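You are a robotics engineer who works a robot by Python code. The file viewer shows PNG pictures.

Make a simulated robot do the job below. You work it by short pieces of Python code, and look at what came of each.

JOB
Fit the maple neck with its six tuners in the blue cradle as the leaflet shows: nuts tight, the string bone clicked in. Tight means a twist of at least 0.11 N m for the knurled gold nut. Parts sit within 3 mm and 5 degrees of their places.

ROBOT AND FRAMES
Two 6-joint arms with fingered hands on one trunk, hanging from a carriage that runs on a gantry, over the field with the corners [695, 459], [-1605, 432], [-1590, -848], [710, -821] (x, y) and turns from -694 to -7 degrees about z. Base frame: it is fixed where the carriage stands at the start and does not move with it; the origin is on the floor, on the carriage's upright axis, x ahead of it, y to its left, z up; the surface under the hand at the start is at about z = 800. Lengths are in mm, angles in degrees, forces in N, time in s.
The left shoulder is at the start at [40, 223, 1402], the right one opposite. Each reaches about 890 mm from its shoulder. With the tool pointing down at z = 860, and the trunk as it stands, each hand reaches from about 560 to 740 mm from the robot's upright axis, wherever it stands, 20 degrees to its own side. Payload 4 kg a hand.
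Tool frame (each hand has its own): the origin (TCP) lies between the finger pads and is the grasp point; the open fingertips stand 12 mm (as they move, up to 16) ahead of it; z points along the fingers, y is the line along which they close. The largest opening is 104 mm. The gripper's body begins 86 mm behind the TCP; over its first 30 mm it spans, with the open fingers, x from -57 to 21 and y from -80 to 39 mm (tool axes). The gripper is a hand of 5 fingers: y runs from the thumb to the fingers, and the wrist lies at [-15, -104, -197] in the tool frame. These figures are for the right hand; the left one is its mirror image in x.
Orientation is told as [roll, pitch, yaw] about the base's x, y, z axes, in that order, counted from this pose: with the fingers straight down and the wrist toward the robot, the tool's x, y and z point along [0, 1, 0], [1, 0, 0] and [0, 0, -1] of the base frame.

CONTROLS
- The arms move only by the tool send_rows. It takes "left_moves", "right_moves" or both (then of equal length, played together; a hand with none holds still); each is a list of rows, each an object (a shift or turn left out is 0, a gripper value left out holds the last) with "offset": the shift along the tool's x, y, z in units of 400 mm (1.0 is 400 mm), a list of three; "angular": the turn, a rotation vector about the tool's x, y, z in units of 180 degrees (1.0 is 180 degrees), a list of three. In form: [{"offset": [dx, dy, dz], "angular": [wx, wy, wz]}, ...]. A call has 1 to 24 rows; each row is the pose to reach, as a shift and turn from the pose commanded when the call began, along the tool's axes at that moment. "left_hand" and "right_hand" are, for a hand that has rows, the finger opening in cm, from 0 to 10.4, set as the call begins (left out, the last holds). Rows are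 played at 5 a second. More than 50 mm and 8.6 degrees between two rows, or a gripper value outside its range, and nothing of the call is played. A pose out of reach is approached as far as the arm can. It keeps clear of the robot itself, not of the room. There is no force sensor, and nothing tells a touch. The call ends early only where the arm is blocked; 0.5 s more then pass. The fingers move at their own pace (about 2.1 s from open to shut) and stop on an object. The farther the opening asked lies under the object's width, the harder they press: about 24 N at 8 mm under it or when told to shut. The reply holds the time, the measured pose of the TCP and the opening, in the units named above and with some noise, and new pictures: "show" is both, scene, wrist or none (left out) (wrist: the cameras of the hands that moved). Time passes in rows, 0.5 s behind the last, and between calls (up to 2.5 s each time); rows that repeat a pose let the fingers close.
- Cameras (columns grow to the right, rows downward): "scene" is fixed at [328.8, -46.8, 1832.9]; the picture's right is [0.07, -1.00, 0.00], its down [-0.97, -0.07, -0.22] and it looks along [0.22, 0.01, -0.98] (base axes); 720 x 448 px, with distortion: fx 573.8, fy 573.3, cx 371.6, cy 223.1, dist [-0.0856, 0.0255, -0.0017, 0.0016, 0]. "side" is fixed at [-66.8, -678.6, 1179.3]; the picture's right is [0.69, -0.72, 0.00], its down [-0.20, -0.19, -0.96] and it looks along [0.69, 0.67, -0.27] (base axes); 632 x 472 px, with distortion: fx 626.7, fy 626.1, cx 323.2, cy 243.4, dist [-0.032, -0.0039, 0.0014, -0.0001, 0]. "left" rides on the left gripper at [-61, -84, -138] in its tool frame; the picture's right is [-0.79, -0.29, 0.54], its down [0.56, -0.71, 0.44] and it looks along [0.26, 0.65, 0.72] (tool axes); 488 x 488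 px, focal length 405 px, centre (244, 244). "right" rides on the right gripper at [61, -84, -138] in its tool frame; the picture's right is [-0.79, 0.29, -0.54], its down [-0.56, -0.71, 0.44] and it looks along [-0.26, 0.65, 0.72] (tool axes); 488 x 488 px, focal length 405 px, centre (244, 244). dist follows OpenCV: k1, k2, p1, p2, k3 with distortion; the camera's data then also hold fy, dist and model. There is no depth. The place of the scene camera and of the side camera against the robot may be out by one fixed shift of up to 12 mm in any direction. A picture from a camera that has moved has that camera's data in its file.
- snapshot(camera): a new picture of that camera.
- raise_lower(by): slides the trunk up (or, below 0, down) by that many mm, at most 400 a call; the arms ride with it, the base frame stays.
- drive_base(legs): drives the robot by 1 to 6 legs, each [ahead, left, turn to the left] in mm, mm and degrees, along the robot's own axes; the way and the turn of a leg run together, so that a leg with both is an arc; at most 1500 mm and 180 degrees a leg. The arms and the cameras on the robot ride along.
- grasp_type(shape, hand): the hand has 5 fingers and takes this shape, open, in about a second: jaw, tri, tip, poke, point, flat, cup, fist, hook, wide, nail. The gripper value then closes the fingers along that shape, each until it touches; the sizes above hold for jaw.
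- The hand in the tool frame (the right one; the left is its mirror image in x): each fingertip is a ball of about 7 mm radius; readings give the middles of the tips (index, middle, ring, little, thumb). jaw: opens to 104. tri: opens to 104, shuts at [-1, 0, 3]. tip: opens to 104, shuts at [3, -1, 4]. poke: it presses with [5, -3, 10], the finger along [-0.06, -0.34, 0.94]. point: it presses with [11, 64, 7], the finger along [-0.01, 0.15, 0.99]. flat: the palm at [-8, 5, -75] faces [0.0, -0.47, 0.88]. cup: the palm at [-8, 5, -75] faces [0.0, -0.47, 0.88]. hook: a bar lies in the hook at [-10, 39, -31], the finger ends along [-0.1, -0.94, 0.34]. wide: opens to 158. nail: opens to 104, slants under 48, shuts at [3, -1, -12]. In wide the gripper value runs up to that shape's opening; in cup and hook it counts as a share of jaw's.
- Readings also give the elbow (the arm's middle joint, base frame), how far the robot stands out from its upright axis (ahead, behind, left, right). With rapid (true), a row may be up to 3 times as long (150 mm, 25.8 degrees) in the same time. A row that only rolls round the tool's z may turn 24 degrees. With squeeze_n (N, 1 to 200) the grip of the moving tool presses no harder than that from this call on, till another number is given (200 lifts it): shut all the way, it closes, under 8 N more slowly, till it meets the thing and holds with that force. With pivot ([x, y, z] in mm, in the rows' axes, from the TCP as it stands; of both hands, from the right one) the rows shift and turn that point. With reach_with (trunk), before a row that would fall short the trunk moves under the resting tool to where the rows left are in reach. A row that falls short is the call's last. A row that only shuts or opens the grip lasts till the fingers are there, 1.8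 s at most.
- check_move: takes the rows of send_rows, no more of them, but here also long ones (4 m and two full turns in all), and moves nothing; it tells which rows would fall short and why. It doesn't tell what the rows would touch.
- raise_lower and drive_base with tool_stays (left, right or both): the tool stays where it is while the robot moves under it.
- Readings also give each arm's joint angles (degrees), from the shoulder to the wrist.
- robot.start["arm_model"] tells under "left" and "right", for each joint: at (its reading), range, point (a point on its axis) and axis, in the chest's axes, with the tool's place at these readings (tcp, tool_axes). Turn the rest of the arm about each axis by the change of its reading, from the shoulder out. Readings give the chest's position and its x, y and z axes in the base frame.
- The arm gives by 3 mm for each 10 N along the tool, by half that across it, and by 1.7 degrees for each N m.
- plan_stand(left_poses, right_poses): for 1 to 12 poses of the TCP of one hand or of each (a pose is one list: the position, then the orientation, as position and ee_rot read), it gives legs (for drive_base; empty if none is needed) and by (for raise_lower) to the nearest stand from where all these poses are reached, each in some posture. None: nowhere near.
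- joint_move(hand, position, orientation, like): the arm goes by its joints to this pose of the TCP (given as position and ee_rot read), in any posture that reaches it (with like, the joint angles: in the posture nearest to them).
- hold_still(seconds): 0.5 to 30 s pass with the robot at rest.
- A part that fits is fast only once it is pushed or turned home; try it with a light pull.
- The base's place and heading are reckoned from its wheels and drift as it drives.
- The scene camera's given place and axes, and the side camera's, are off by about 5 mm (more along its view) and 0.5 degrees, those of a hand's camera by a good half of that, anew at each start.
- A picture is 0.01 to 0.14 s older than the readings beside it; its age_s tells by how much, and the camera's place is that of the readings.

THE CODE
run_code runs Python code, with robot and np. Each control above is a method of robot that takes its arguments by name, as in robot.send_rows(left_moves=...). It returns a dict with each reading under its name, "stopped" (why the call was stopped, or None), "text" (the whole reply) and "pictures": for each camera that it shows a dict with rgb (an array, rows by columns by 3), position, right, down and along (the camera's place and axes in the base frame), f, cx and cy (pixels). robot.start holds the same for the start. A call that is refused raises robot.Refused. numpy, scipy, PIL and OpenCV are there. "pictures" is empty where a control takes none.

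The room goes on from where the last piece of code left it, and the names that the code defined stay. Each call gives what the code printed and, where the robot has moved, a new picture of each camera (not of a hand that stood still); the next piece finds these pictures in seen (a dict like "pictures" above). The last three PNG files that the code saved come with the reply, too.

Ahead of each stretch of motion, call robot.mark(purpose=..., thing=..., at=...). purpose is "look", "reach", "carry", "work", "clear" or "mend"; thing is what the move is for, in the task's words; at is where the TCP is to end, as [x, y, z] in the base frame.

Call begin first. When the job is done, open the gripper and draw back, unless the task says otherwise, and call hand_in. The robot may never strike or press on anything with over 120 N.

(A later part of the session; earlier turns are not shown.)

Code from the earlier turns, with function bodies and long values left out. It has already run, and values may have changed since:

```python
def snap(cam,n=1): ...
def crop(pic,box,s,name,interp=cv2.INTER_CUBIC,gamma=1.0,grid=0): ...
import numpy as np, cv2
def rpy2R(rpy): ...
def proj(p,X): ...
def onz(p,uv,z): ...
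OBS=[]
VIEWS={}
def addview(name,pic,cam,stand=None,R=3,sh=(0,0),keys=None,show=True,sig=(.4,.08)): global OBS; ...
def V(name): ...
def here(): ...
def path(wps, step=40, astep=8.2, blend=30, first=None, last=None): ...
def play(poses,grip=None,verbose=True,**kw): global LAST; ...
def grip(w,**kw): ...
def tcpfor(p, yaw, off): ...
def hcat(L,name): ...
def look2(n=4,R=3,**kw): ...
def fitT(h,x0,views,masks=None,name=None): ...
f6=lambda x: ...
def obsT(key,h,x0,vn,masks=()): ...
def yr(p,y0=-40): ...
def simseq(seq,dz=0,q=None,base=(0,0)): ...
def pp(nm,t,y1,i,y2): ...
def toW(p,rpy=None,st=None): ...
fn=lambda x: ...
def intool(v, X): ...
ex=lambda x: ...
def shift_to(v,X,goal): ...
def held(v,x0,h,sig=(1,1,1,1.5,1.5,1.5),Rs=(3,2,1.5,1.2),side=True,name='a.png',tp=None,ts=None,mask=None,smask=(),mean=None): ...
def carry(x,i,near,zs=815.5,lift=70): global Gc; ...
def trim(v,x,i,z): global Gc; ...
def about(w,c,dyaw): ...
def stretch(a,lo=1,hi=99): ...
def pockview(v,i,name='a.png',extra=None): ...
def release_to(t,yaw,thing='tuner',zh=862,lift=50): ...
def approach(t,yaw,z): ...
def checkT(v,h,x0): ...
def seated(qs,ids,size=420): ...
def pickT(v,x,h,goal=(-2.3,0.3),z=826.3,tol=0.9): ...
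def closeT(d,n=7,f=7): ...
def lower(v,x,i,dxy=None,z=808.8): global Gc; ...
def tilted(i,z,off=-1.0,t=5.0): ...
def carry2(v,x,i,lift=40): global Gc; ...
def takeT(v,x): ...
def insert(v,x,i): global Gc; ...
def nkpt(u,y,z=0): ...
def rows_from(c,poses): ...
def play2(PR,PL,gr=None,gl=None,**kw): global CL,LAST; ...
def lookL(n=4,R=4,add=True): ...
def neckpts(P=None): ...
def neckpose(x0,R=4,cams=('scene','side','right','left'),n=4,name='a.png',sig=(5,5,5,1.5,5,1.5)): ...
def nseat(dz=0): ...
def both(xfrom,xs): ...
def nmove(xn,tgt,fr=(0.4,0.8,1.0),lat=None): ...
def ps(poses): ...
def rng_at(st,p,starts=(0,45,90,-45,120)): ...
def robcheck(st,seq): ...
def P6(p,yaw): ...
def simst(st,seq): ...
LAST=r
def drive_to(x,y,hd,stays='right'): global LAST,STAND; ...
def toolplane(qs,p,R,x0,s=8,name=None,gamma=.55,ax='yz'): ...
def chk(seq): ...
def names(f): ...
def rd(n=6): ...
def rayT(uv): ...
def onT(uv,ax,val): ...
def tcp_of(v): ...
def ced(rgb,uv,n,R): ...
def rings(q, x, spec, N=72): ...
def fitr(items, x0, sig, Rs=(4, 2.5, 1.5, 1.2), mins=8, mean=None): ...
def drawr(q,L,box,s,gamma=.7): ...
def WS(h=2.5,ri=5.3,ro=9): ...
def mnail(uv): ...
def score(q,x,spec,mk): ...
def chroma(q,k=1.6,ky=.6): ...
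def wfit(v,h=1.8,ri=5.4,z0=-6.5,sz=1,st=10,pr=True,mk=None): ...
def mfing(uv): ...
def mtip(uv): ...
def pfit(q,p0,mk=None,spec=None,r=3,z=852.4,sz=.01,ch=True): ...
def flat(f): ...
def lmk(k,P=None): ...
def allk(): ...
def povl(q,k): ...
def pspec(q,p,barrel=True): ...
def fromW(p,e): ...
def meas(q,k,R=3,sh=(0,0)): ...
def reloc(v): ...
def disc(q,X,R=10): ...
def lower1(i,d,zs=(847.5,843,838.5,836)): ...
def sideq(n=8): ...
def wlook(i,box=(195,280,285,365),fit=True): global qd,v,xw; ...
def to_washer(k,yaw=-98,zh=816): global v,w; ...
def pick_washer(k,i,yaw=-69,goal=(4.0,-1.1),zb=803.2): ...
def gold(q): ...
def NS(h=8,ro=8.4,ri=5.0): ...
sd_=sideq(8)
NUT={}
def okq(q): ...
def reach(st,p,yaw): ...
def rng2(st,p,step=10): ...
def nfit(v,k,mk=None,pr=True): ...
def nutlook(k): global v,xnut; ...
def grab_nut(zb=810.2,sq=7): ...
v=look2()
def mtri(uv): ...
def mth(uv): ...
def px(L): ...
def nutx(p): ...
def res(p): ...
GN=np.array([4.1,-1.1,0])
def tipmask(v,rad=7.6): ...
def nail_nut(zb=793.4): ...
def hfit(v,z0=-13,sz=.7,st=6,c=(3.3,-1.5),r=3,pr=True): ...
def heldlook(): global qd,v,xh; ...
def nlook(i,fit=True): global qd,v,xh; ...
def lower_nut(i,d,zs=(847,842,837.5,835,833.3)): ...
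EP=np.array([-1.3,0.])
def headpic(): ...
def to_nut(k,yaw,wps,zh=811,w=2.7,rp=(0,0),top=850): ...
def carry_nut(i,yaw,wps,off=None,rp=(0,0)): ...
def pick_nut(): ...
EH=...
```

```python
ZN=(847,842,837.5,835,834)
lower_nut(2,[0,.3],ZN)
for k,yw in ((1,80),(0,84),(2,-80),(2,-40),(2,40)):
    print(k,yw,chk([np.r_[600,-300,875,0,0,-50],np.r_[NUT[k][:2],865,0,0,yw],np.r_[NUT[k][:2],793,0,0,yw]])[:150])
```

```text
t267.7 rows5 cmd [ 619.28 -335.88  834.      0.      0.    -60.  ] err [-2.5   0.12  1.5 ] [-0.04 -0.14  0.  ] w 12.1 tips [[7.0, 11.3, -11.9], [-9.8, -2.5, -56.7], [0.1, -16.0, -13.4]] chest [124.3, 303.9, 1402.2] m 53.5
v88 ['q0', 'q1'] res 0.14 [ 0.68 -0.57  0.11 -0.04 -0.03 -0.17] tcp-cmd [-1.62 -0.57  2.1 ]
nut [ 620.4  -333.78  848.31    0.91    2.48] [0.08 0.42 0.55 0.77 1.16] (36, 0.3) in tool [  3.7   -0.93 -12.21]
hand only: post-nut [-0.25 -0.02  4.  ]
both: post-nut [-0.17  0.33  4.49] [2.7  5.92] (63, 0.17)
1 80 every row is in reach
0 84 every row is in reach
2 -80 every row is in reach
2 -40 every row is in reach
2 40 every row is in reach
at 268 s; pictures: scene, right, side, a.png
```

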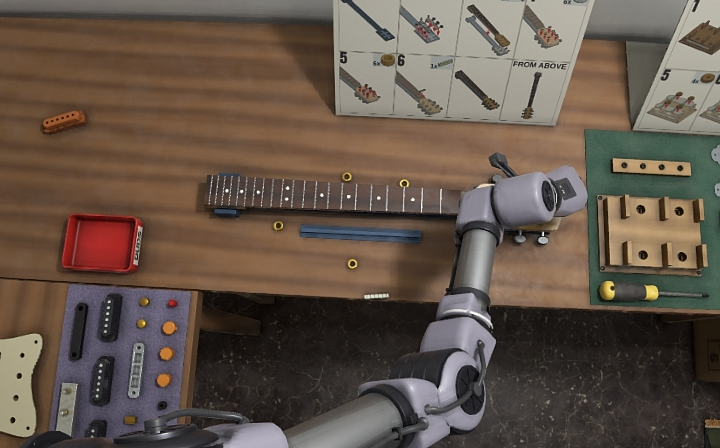

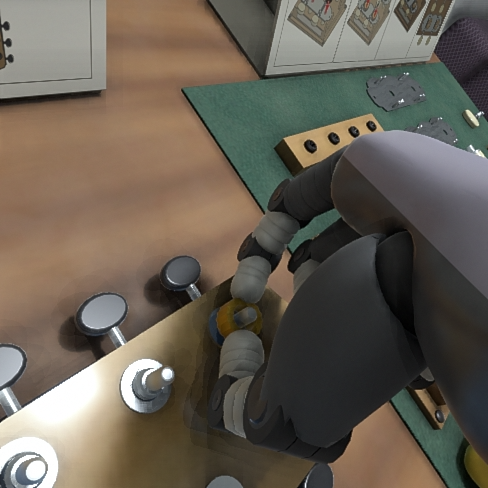

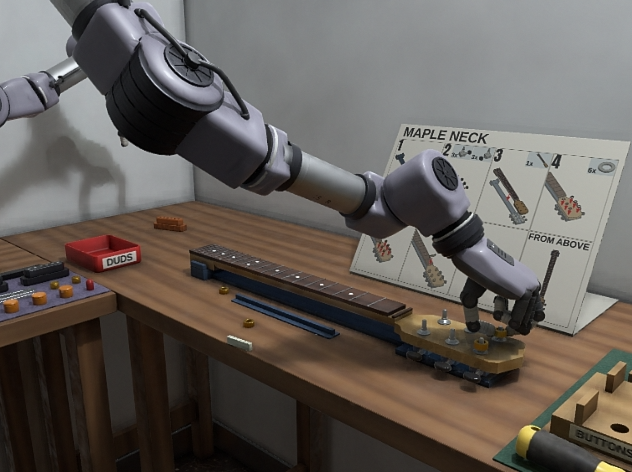

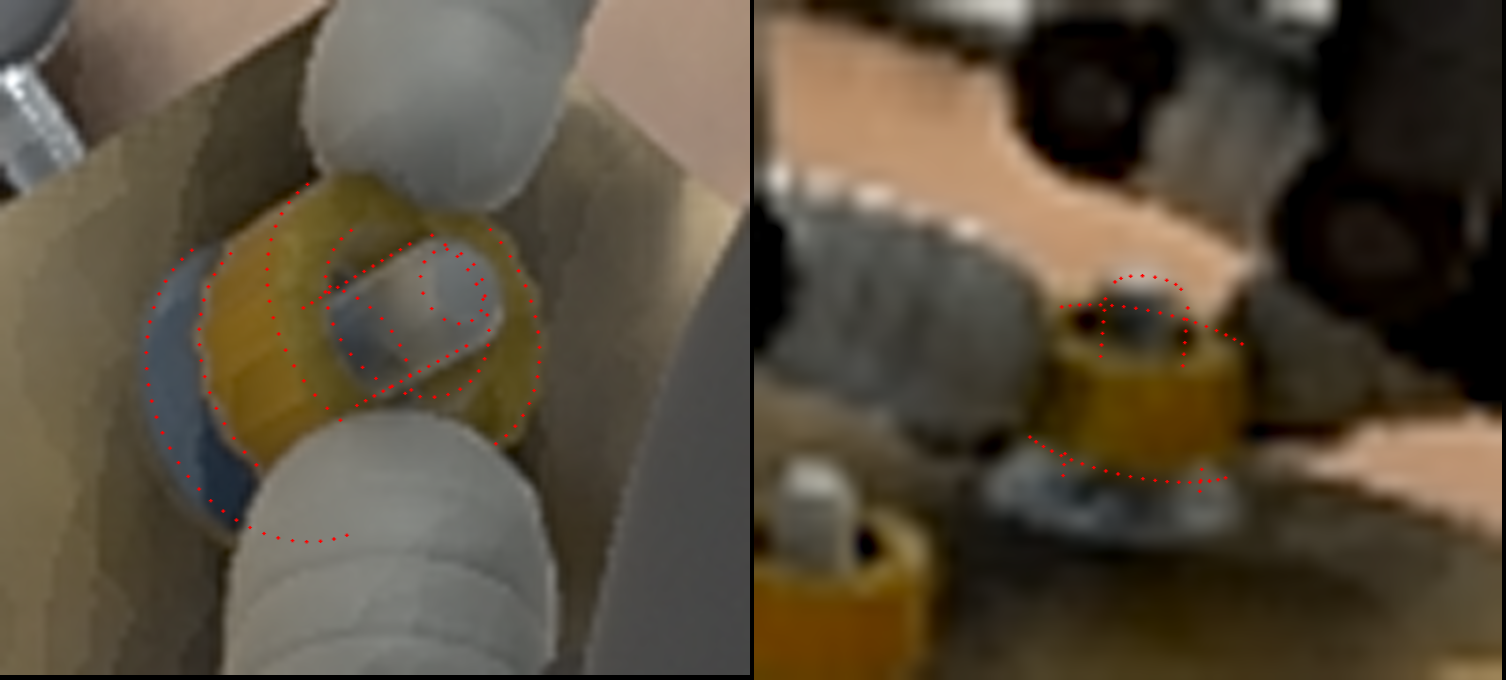

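```python
EP=np.array([-1.0,0.3]); NUT[2][2]=808
to_nut(2,-60,[np.r_[500,-70,866,0,0,-60]],top=845)
```

```text
16 every row is in reach
t269.2 rows1 cmd [ 619.28 -335.88  834.      0.      0.    -60.  ] err [-2.5   0.42  1.7 ] [-0.09 -0.05  0.1 ] w 26.7 tips [[7.3, 19.8, -11.9], [-10.0, -3.5, -48.2], [-0.8, -22.9, -12.8]] chest [124.2, 304.0, 1402.2] m 53.5
t272.9 rows16 cmd [474.6   -6.92 811.     0.     0.   -60.  ] err [-0.36  0.01  1.4 ] [-0.09 -0.05  0.1 ] w 26.9 tips [[7.3, 19.8, -11.9], [-9.8, -4.4, -46.9], [-0.8, -22.9, -12.8]] chest [124.2, 304.0, 1402.2] m 24.8
v89 ['q0', 'q1', 'q2', 'q3', 'q4', 'q5', 'e6', 'e7', 'e8'] res 0.75 [ 1.16  0.01  0.36  0.19 -0.03 -0.11]
nut [479.43  -1.93 808.  ] [0.08 0.08] (32, 0.36) in tool [ 5.98 -0.57  4.  ]
tcp-cmd [-0.07  1.52  0.99]
at 273 s; pictures: scene, right, side, a.png, b.png
```

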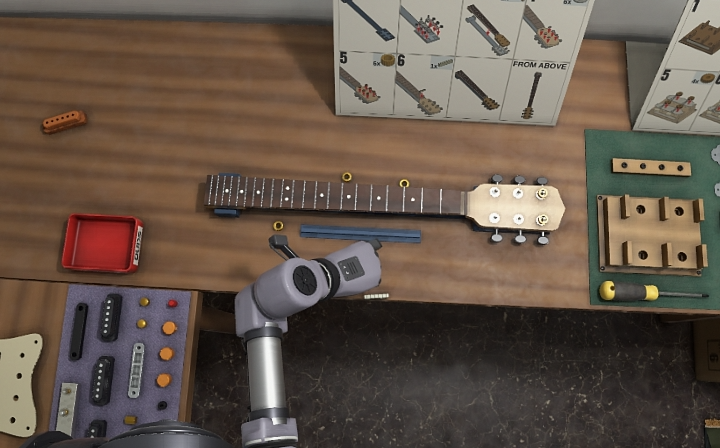

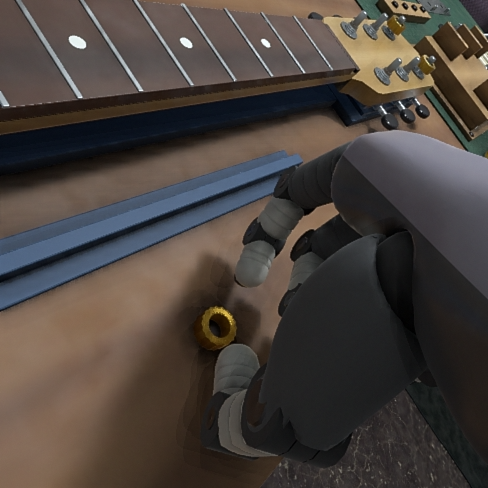

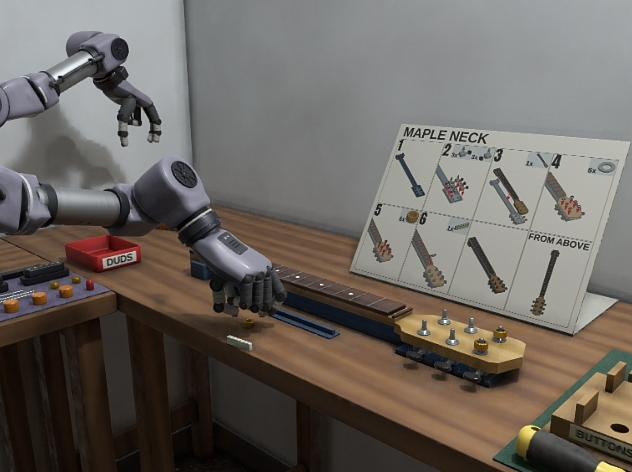

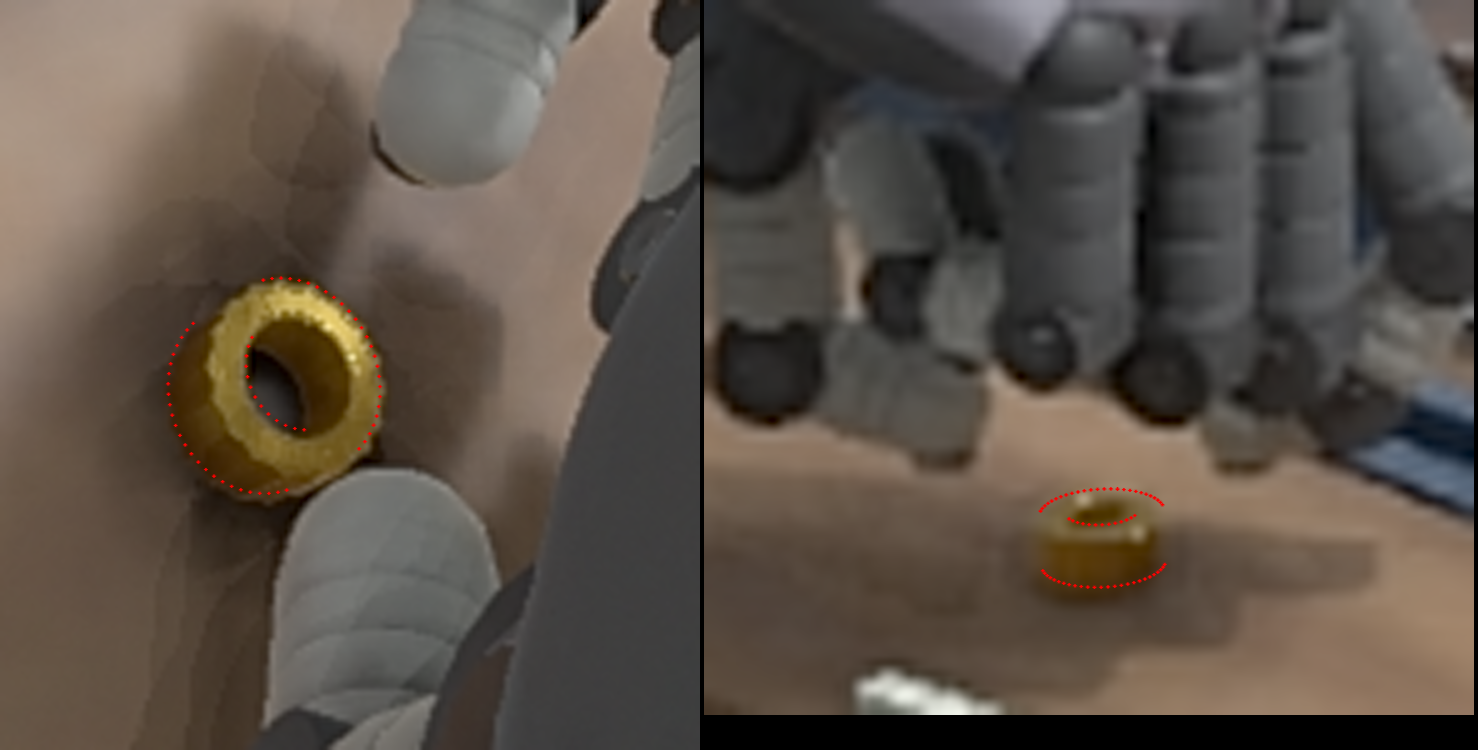

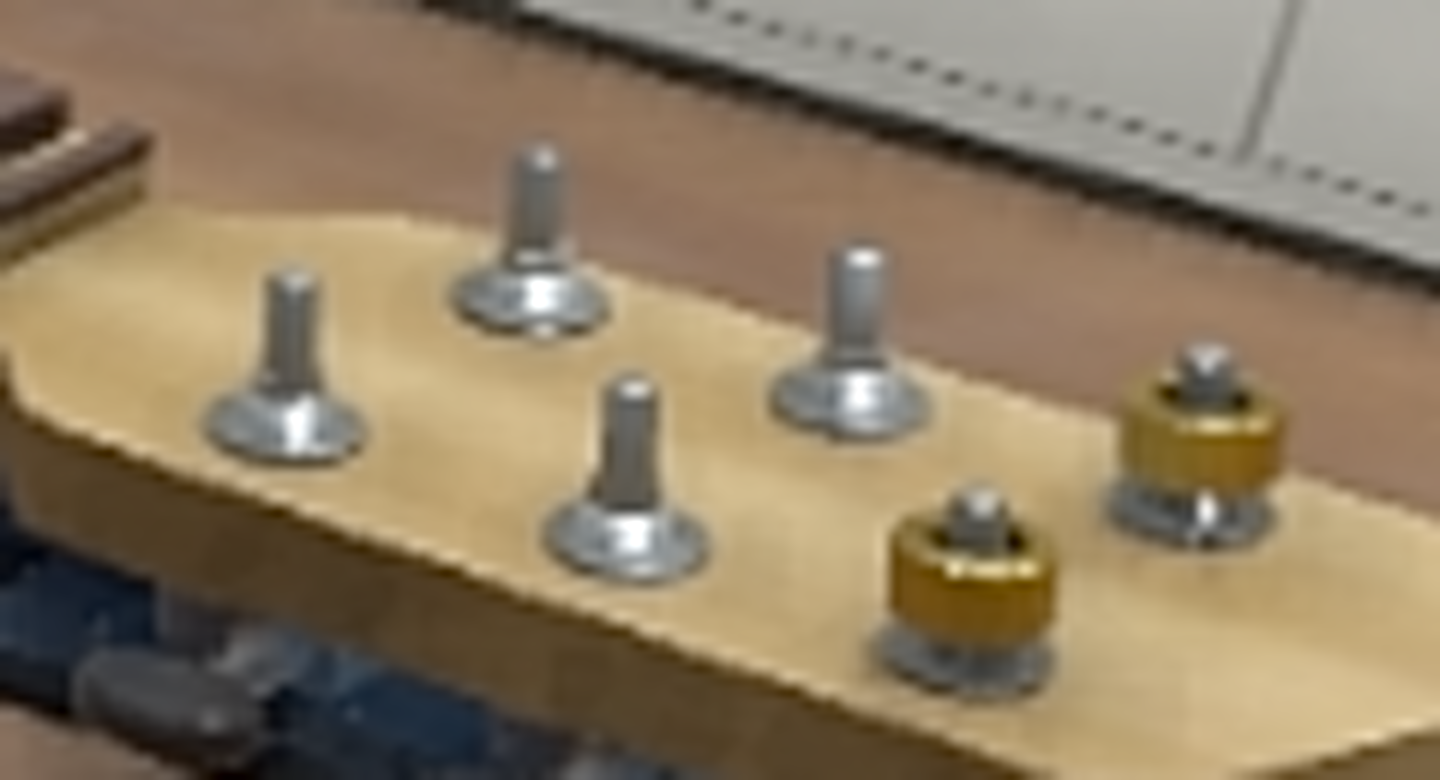

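```python
if pick_nut():
    g=here(); EH=np.array([-1.5,0.3]); carry_nut(4,-60,[np.r_[g[:2]+[4,-15],845,0,0,-60],np.r_[505,-90,866,0,0,-60]])
```

```text
in tool [ 5.98 -0.57  4.  ] shift [1.89 0.48 0.  ]
t273.7 rows3 cmd [476.49  -6.44 793.4    0.     0.   -60.  ] err [-1.55 -0.87  1.2 ] [-0.17 -0.1   0.1 ] w 27.2 tips [[7.2, 19.0, -11.5], [-9.8, -4.4, -46.9], [-0.8, -22.9, -12.8]] chest [124.2, 303.9, 1402.3] m 24.8
t274.4 rows1 cmd [476.49  -6.44 793.4    0.     0.   -60.  ] err [-1.55 -0.57  1.  ] [-0.17 -0.1   0.1 ] w 17.0 tips [[7.5, 11.6, -11.7], [-9.8, -4.4, -46.9], [0.0, -17.4, -12.8]] chest [124.3, 303.9, 1402.2] m 24.7
t275.5 rows3 cmd [476.49  -6.44 811.     0.     0.   -60.  ] err [-1.74 -0.07 -0.4 ] [-0.09 -0.05  0.1 ] w 11.8 tips [[7.1, 10.0, -11.7], [-10.1, -3.9, -55.5], [0.0, -15.4, -13.7]] chest [124.1, 303.9, 1402.2] m 24.7
v90 ['q0', 'q1', 'q2', 'q3', 'q4', 'q5', 'e6', 'e7', 'e8'] res 0.89 [ 1.66  0.6   0.33  0.08  0.01 -0.08]
nut [478.09  -2.3  823.72  -0.48  -1.82] [0.09 0.37 0.5  0.5  0.85] (54, 0.22) in tool [  3.41  -1.31 -12.52]
tips apart 26.44938562613506
13 every row is in reach
t278.5 rows13 cmd [ 571.2  -295.44  851.      0.      0.    -60.  ] err [-1.65  0.26  0.2 ] [-0.09 -0.05  0.1 ] w 11.7 tips [[7.1, 10.0, -11.7], [-10.1, -3.0, -57.3], [0.0, -15.4, -13.7]] chest [124.2, 304.1, 1402.2] m 25.7
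v91 ['q0', 'q1', 'q2', 'q3'] res 1.43 [ 0.34 -0.94 -0.46 -0.16  0.15  0.26] tcp-cmd [-1.02 -0.53 -1.05]
nut [ 572.65 -292.79  862.81   -1.36   -0.22] [0.08 0.38 0.5  0.55 0.8 ] (49, 0.21) in tool [  3.7   -1.47 -12.88]
hand only: post-nut [ -0.65   0.49 -10.5 ]
both: post-nut [ -0.73   0.36 -10.73] [-1.3   0.41] (80, 0.25)
at 279 s; pictures: scene, right, side, a.png
```

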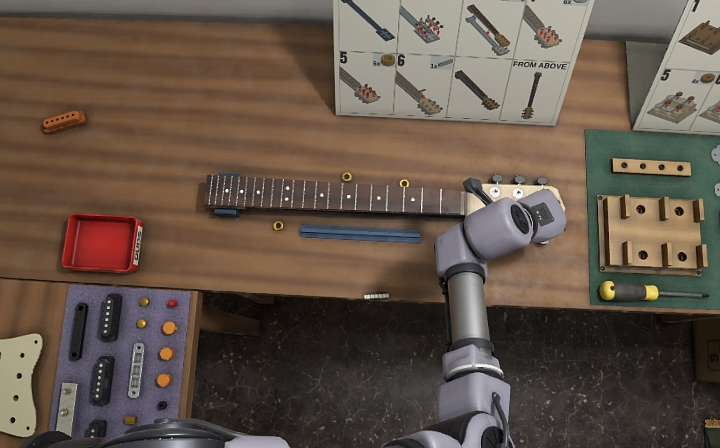

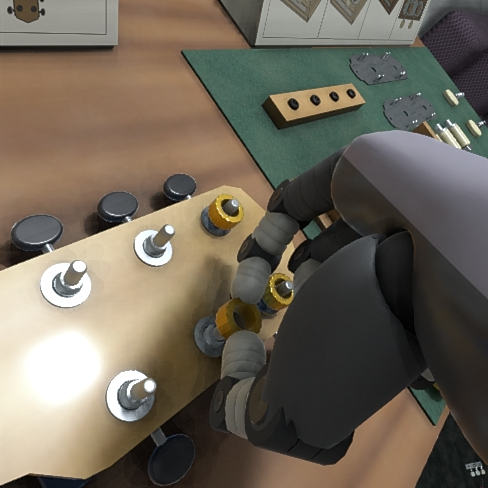

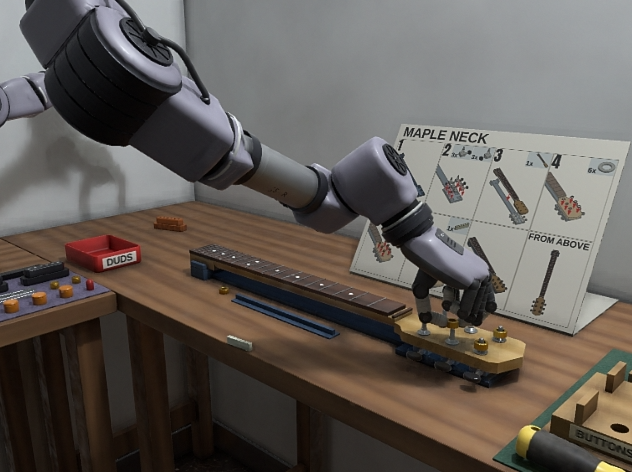

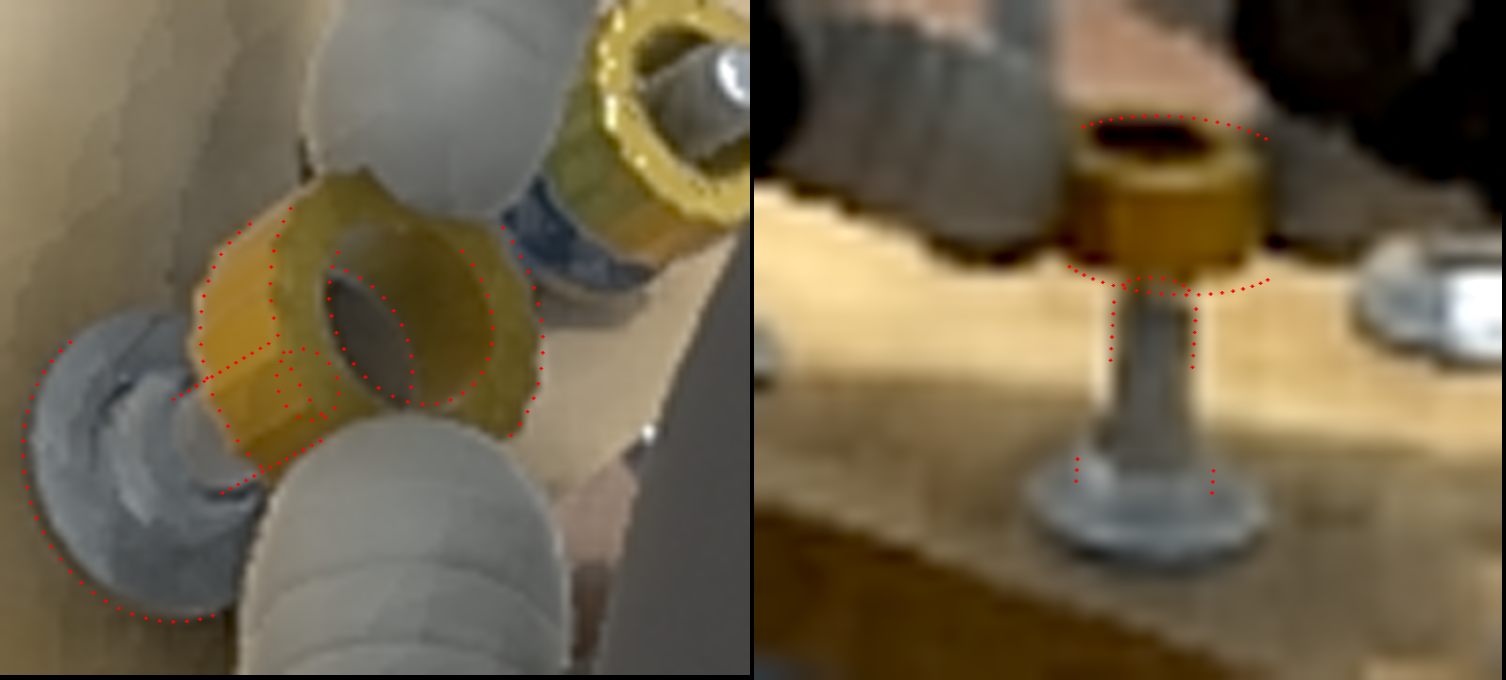

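```python
lower_nut(4,[-.3,.3],ZN)
vv=v; v='v89'
for x in (15,16,17): print('DIP',onT((251,232),0,x))
for x in (16,18,20,22): print('PIP',onT((283,179),0,x))
for x in (6,7,8): print('IP',onT((211,417),0,x))
for x in (8,10,12,14): print('MCP',onT((254,407),0,x))
crop(V('v89'),(190,130,370,470),3,'b.png',gamma=.55,grid=10); v=vv
```

```text
t280.0 rows5 cmd [ 570.9  -295.14  834.      0.      0.    -60.  ] err [-2.85 -1.84  1.  ] [-0.17 -0.1   0.1 ] w 11.4 tips [[6.8, 10.7, -11.9], [-10.1, -3.0, -57.3], [0.0, -15.4, -13.7]] chest [124.4, 303.9, 1402.2] m 48.5
v92 ['q0', 'q1', 'q2', 'q3'] res 0.91 [ 0.82 -0.57 -0.57 -0.04  0.16  0.08] tcp-cmd [-1.97 -0.86  0.39]
nut [ 571.09 -293.09  846.74   -0.09   -1.98] [0.09 0.4  0.54 0.73 0.91] (37, 0.2) in tool [  3.3   -1.41 -12.37]
hand only: post-nut [0.91 0.79 5.57]
both: post-nut [0.88 0.77 5.54] [ 0.99 -0.95] (50, 0.25)
DIP [ 15.    36.   -14.83]
DIP [ 16.    33.36 -17.56]
DIP [ 17.    30.72 -20.29]
PIP [ 16.    59.53 -30.55]
PIP [ 18.    53.08 -35.43]
PIP [ 20.    46.63 -40.31]
PIP [ 22.    40.17 -45.19]
IP [  6.   -43.81 -19.32]
IP [  7.   -44.55 -21.52]
IP [  8.   -45.3  -23.72]
MCP [  8.   -45.74 -47.05]
MCP [ 10.   -47.22 -50.56]
MCP [ 12.   -48.69 -54.07]
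MCP [ 14.   -50.17 -57.58]
at 280 s; pictures: scene, right, side, a.png, b.png
```

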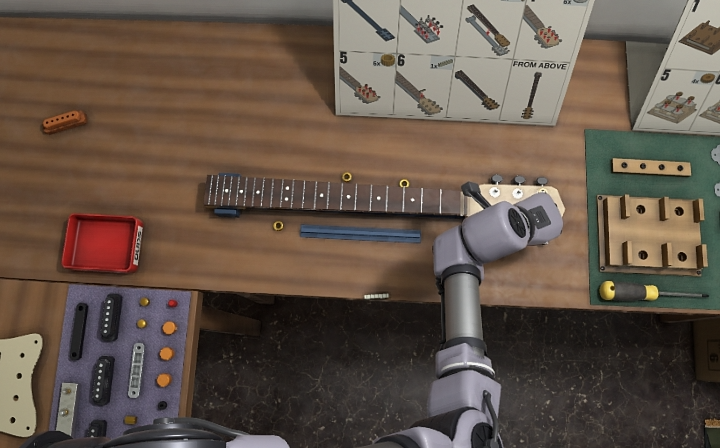

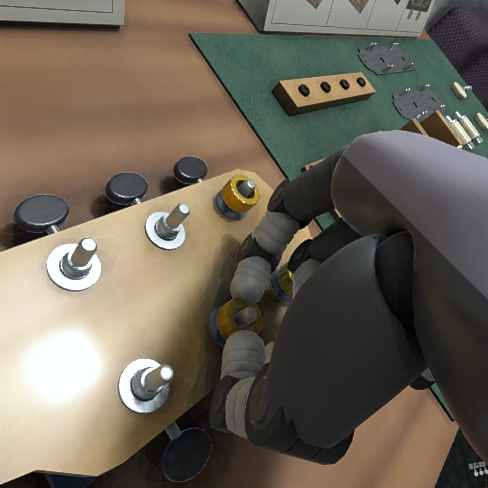

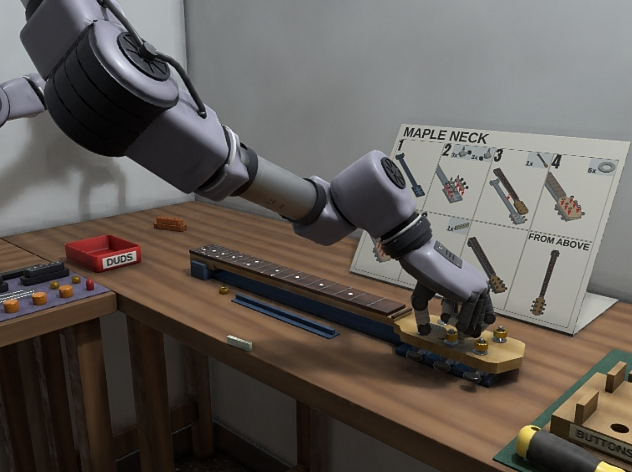

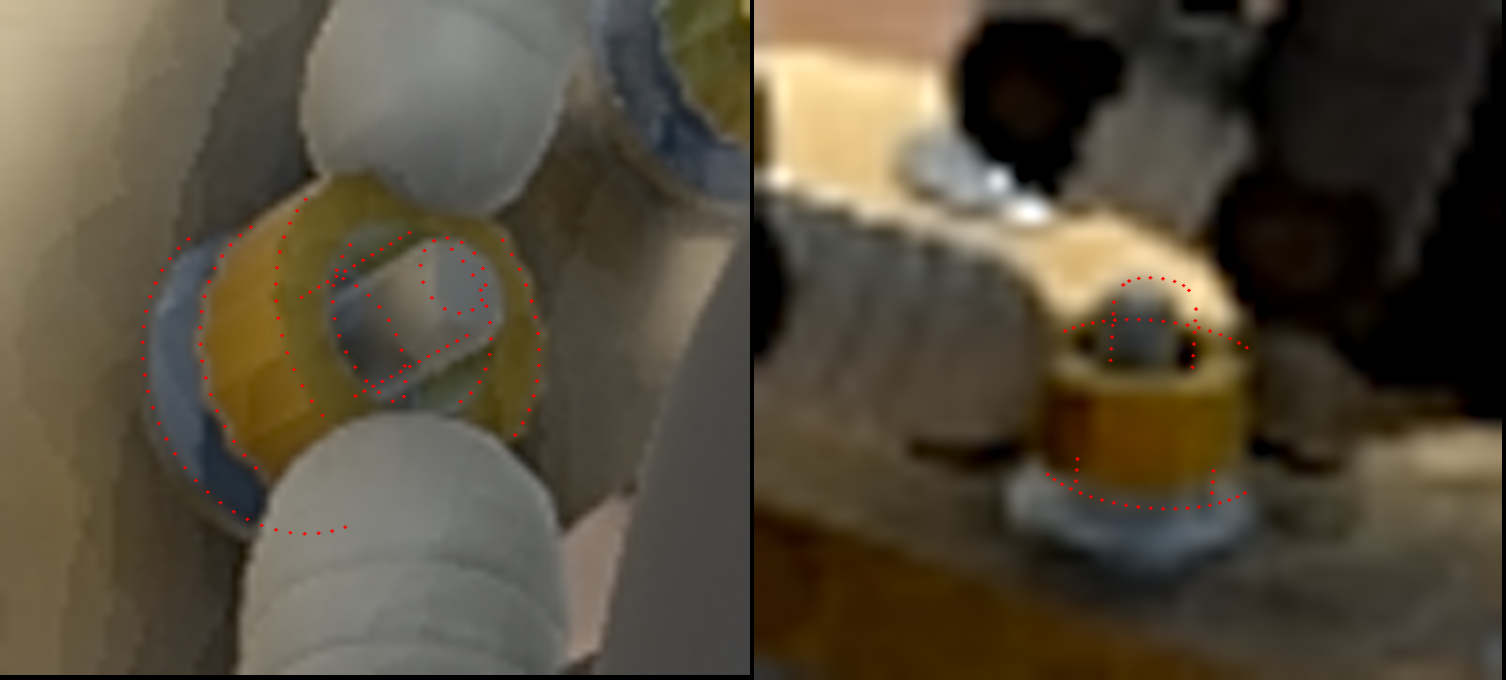

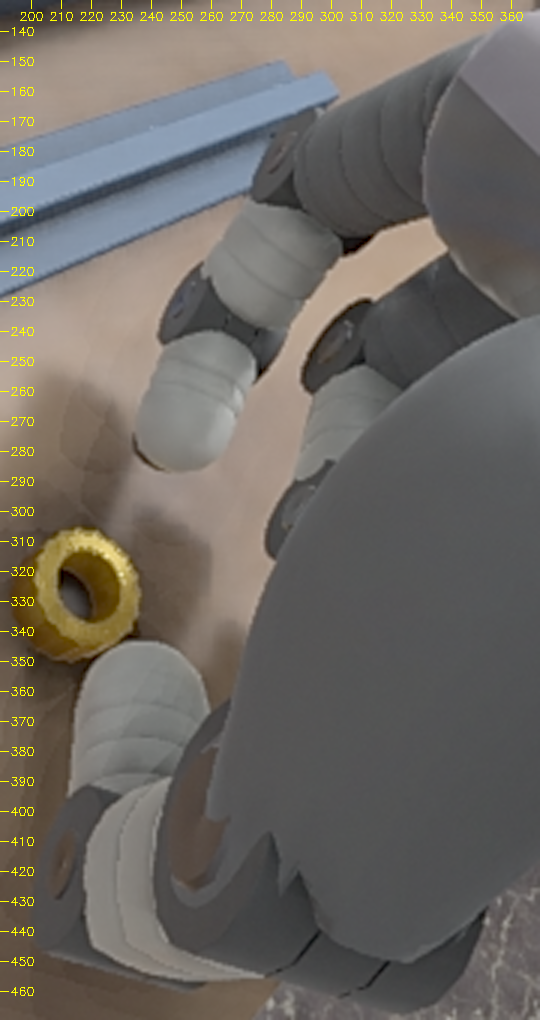

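```python
print(rpy2R([3,0,86])[:,2])
def to_nut(k,yaw,wps,zh=811,w=2.7,rp=(0,0),top=850):
    g=here(); R_=rpy2R([rp[0],rp[1],yaw]); p=np.r_[NUT[k][:2],808]-R_@np.r_[GN[:2],-13]; p[:2]-=EP
    for stp,ast in ((40,8.2),(46,8.4),(49,8.5)):
        P=list(path([np.r_[g[:2],874,g[3:5],g[5]+2]]+wps+[np.r_[p[:2],top,rp,yaw],np.r_[p[:2],zh,rp,yaw]],step=stp,astep=ast,blend=20,first=12,last=8))
        if len(P)<=24: break
    t=chk(P[:24]); print(len(P),t)
    if 'every row' not in t: return
    robot.mark(purpose='clear',thing='knurled gold nut',at=[float(g[0]),float(g[1]),870])
    grip(w)
    robot.mark(purpose='reach',thing='knurled gold nut',at=[float(p[0]),float(p[1]),zh])
    play(P); nutlook(k); headpic()
EP=np.array([-1.3,0.]); to_nut(1,85,[np.r_[646,12,870,0,0,80]],top=850,zh=818)
```

```text
[-0.05  0.   -1.  ]
23 every row is in reach
t281.6 rows1 cmd [ 570.9  -295.14  834.      0.      0.    -60.  ] err [-3.35 -1.44  0.7 ] [-0.09 -0.05  0.1 ] w 27.6 tips [[7.7, 18.8, -12.0], [-10.1, -3.5, -48.1], [-0.3, -22.4, -13.0]] chest [124.2, 304.0, 1402.2] m 50.3
t286.7 rows23 cmd [646.04  20.27 818.     0.     0.    85.  ] err [-2.55  0.83  0.9 ] [ 0.19 -0.12 -0.2 ] w 27.6 tips [[7.7, 18.8, -12.0], [-10.1, -3.5, -48.1], [-0.3, -22.4, -13.0]] chest [124.2, 304.0, 1402.2] m 31.9
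v93 ['e1', 'e2', 'e3', 'e4', 'e5', 'e6', 'e7'] res 0.18 [ 1.09  0.44  0.1   0.1  -0.05  0.19]
nut [642.07  19.51 808.  ] [0.09 0.07] (32, 0.33) in tool [ 2.57 -2.18  9.97]
tcp-cmd [-1.21  1.16 -0.02]
at 287 s; pictures: scene, right, side, a.png, b.png
```

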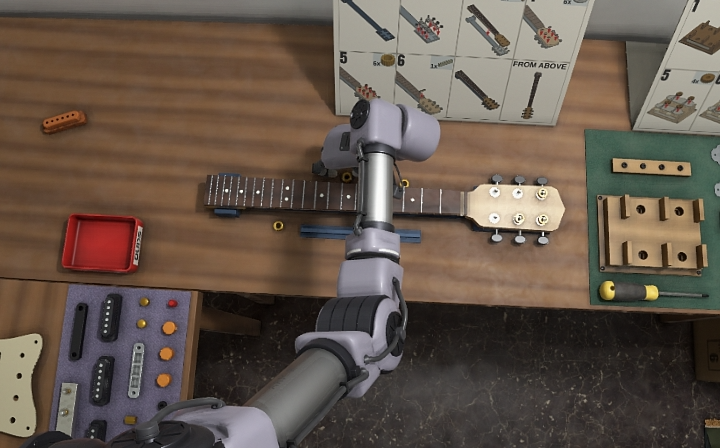

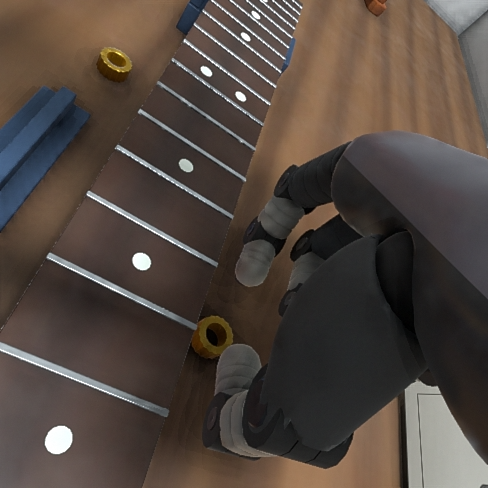

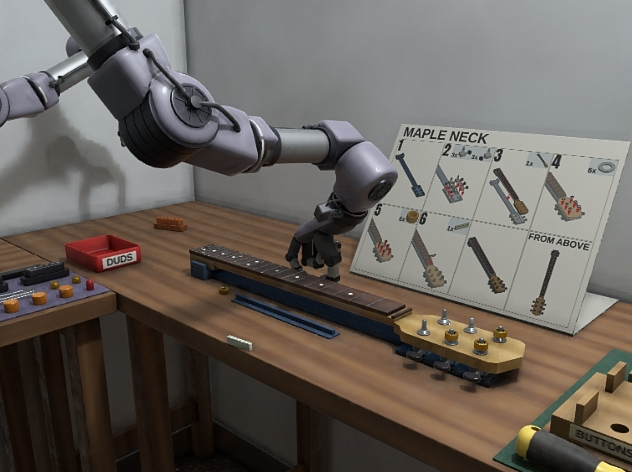

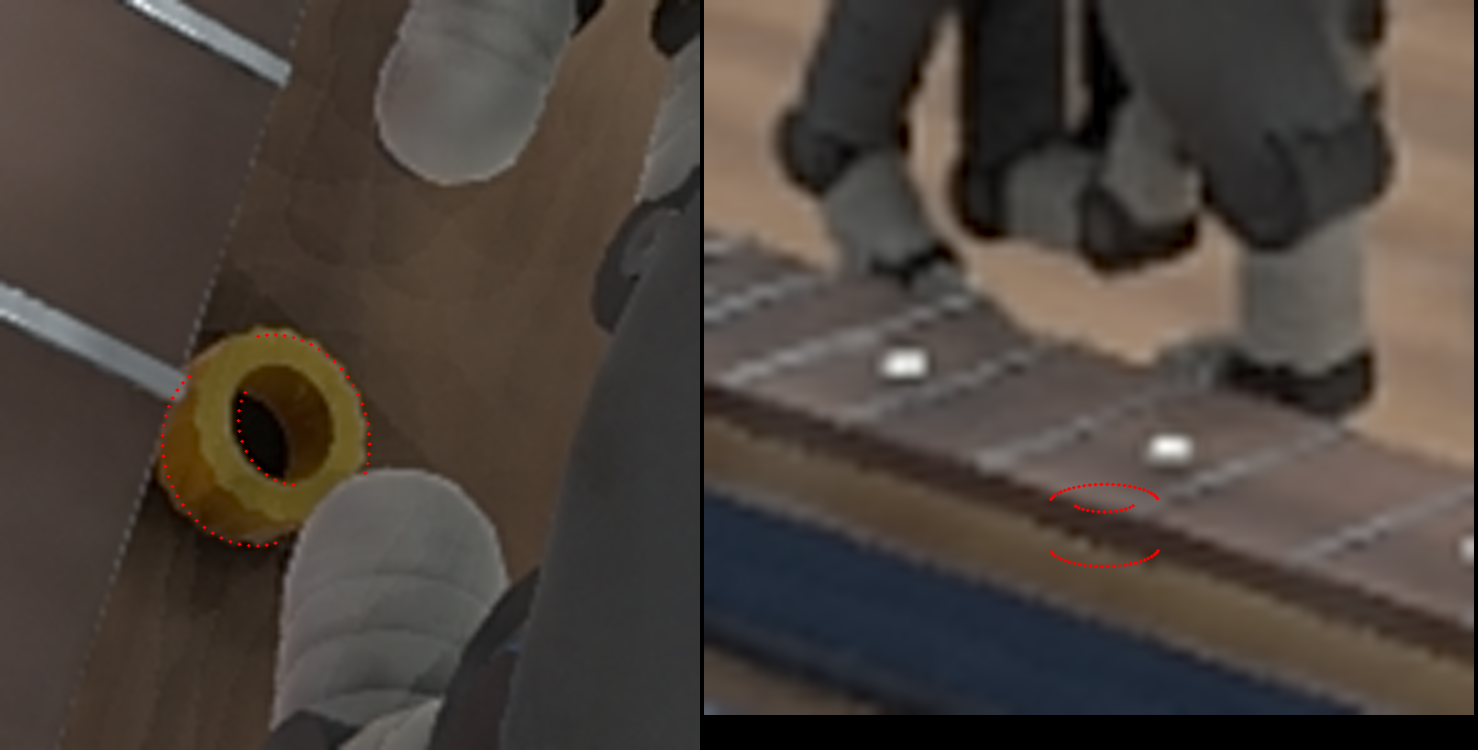

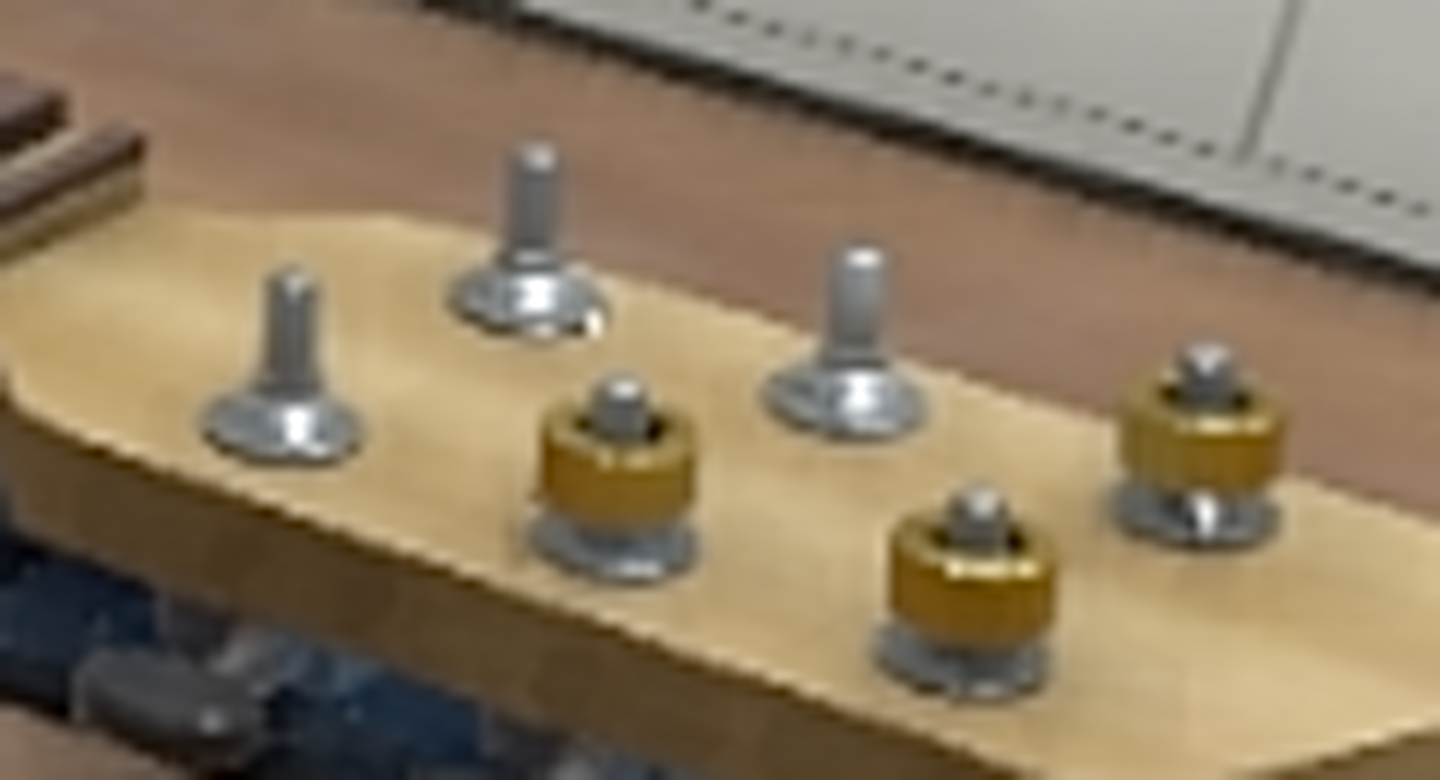

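```python
def refit_neck():
    # the neck has some play on the cradle: follow it by its dots in the scene camera
    nm='t%d'%len(VIEWS); addview(nm,snap('scene',8),'scene',stand=0,keys=['e%d'%i for i in range(9)],show=False); os=[o for o in OBS if o[0]==nm]; q=V(nm)
    for o in os: print(o[1],np.round(onz(q,o[2],lmk(o[1])[2]).ravel()-lmk(o[1]),1)[:2],end=' ')
    print(); return nm
refit_neck()
if pick_nut():
    g=here(); EH=np.array([-1.7,0.3]); carry_nut(1,20,[np.r_[g[:2]+[1,0],852,0,0,85],np.r_[640,-30,868,0,0,76]])
```

```text
e0 [0.1 0.7] e1 [-0.1  0.6] e2 [-0.2  0.8] e3 [-0.3  0.7] e4 [-0.3  0.8] e5 [-0.5  0.7] e6 [-0.4  0.7] e8 [-0.7  0.7] 
in tool [ 2.57 -2.18  9.97] shift [ 1.43 -1.21  0.  ]
t287.5 rows3 cmd [647.47  19.06 793.4    0.     0.    85.  ] err [-1.48 -0.87  1.3 ] [ 0.19 -0.12 -0.2 ] w 27.7 tips [[7.7, 18.8, -12.0], [-10.1, -3.5, -48.1], [-0.3, -22.4, -13.0]] chest [124.3, 304.0, 1402.3] m 35.2
t288.2 rows1 cmd [647.47  19.06 793.4    0.     0.    85.  ] err [-1.98 -0.97  0.8 ] [ 0.09 -0.11 -0.2 ] w 19.7 tips [[7.0, 13.4, -12.1], [-10.1, -3.5, -48.1], [0.5, -17.3, -12.9]] chest [124.3, 304.0, 1402.2] m 36.2
t289.3 rows3 cmd [647.47  19.06 811.     0.     0.    85.  ] err [-0.38  1.23  0.1 ] [ 0.09 -0.11 -0.2 ] w 11.8 tips [[6.4, 11.6, -13.6], [-10.1, -3.3, -54.3], [-0.1, -15.4, -14.6]] chest [124.2, 304.0, 1402.2] m 34.5
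v94 ['e2', 'e3', 'e4', 'e5', 'e6', 'e7'] res 0.11 [ 1.25 -0.06 -0.12 -0.02 -0.06  0.08]
nut [642.74  19.5  824.02   1.7   -1.08] [0.24 0.31 0.51 0.6  0.63] (61, 0.2) in tool [  4.38  -1.27 -13.04]
tips apart 27.789386463180506
14 every row is in reach
t292.5 rows14 cmd [ 624.19 -295.78  851.      0.      0.     20.  ] err [-2.15  0.11  0.7 ] [-0.03  0.09  0.1 ] w 12.4 tips [[7.2, 10.8, -12.9], [-10.8, -2.9, -56.6], [0.3, -14.9, -12.2]] chest [124.2, 304.0, 1402.2] m 32.1
v95 ['q0', 'q3'] res 0.25 [ 0.06 -0.35 -0.37 -0.02 -0.02  0.26] tcp-cmd [-0.98 -0.18 -0.91]
nut [ 620.8  -292.23  862.75   -0.23   -3.63] [0.35 0.12 0.48 0.92 0.65] (52, 0.15) in tool [  4.36  -1.01 -12.65]
hand only: post-nut [ -1.     0.43 -10.44]
both: post-nut [-2.2   0.97 -8.48] [ 1.1  -5.37] (58, 0.22)
at 293 s; pictures: scene, right, side, a.png
```

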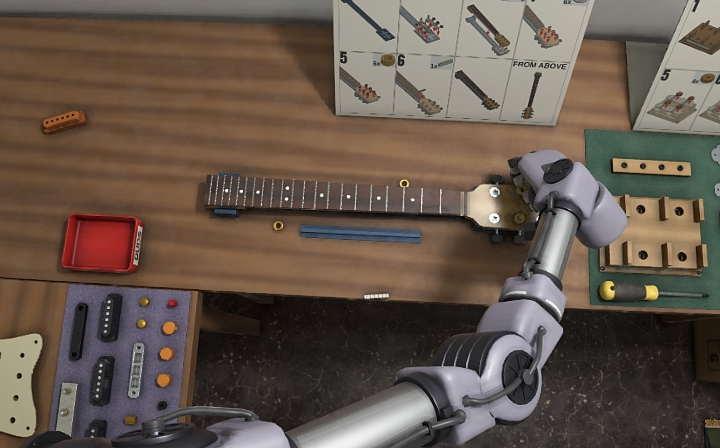

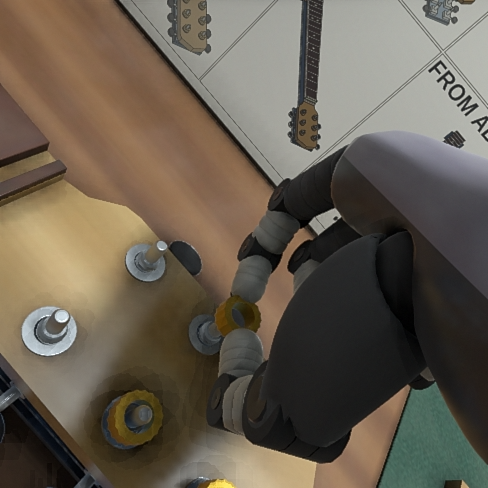

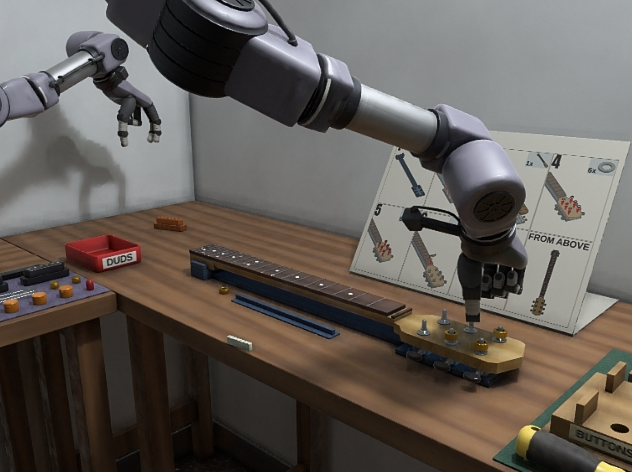

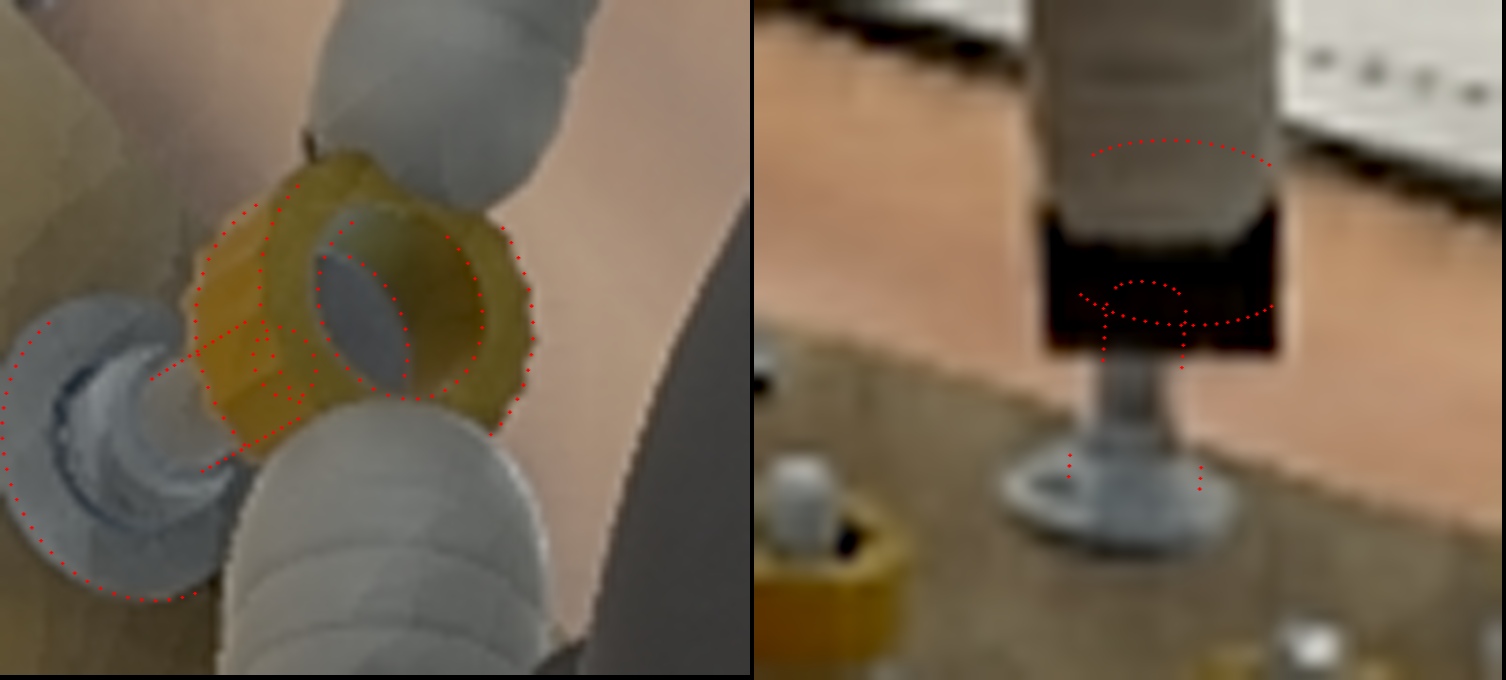

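```python
lower_nut(1,[-1.0,.6],(848,842,837.5,835,834))
```

```text
t293.8 rows5 cmd [ 623.19 -295.18  834.      0.      0.     20.  ] err [-1.85 -0.89  0.6 ] [-0.13  0.06  0.1 ] w 11.1 tips [[6.7, 9.8, -12.0], [-10.8, -2.9, -56.6], [0.3, -14.9, -12.2]] chest [124.3, 303.9, 1402.2] m 39.4
v96 ['q0', 'q3'] res 0.09 [ 0.6  -0.44 -0.45 -0.02 -0.01  0.09] tcp-cmd [-0.76 -0.17  1.16]
nut [ 620.72 -292.03  847.6    -1.53    2.09] [0.38 0.13 0.54 0.86 0.7 ] (39, 0.24) in tool [  3.72  -0.51 -12.44]
hand only: post-nut [-0.92  0.23  4.71]
both: post-nut [-0.58  0.13  4.38] [-1.49  2.85] (41, 0.22)
at 294 s; pictures: scene, right, side, a.png
```

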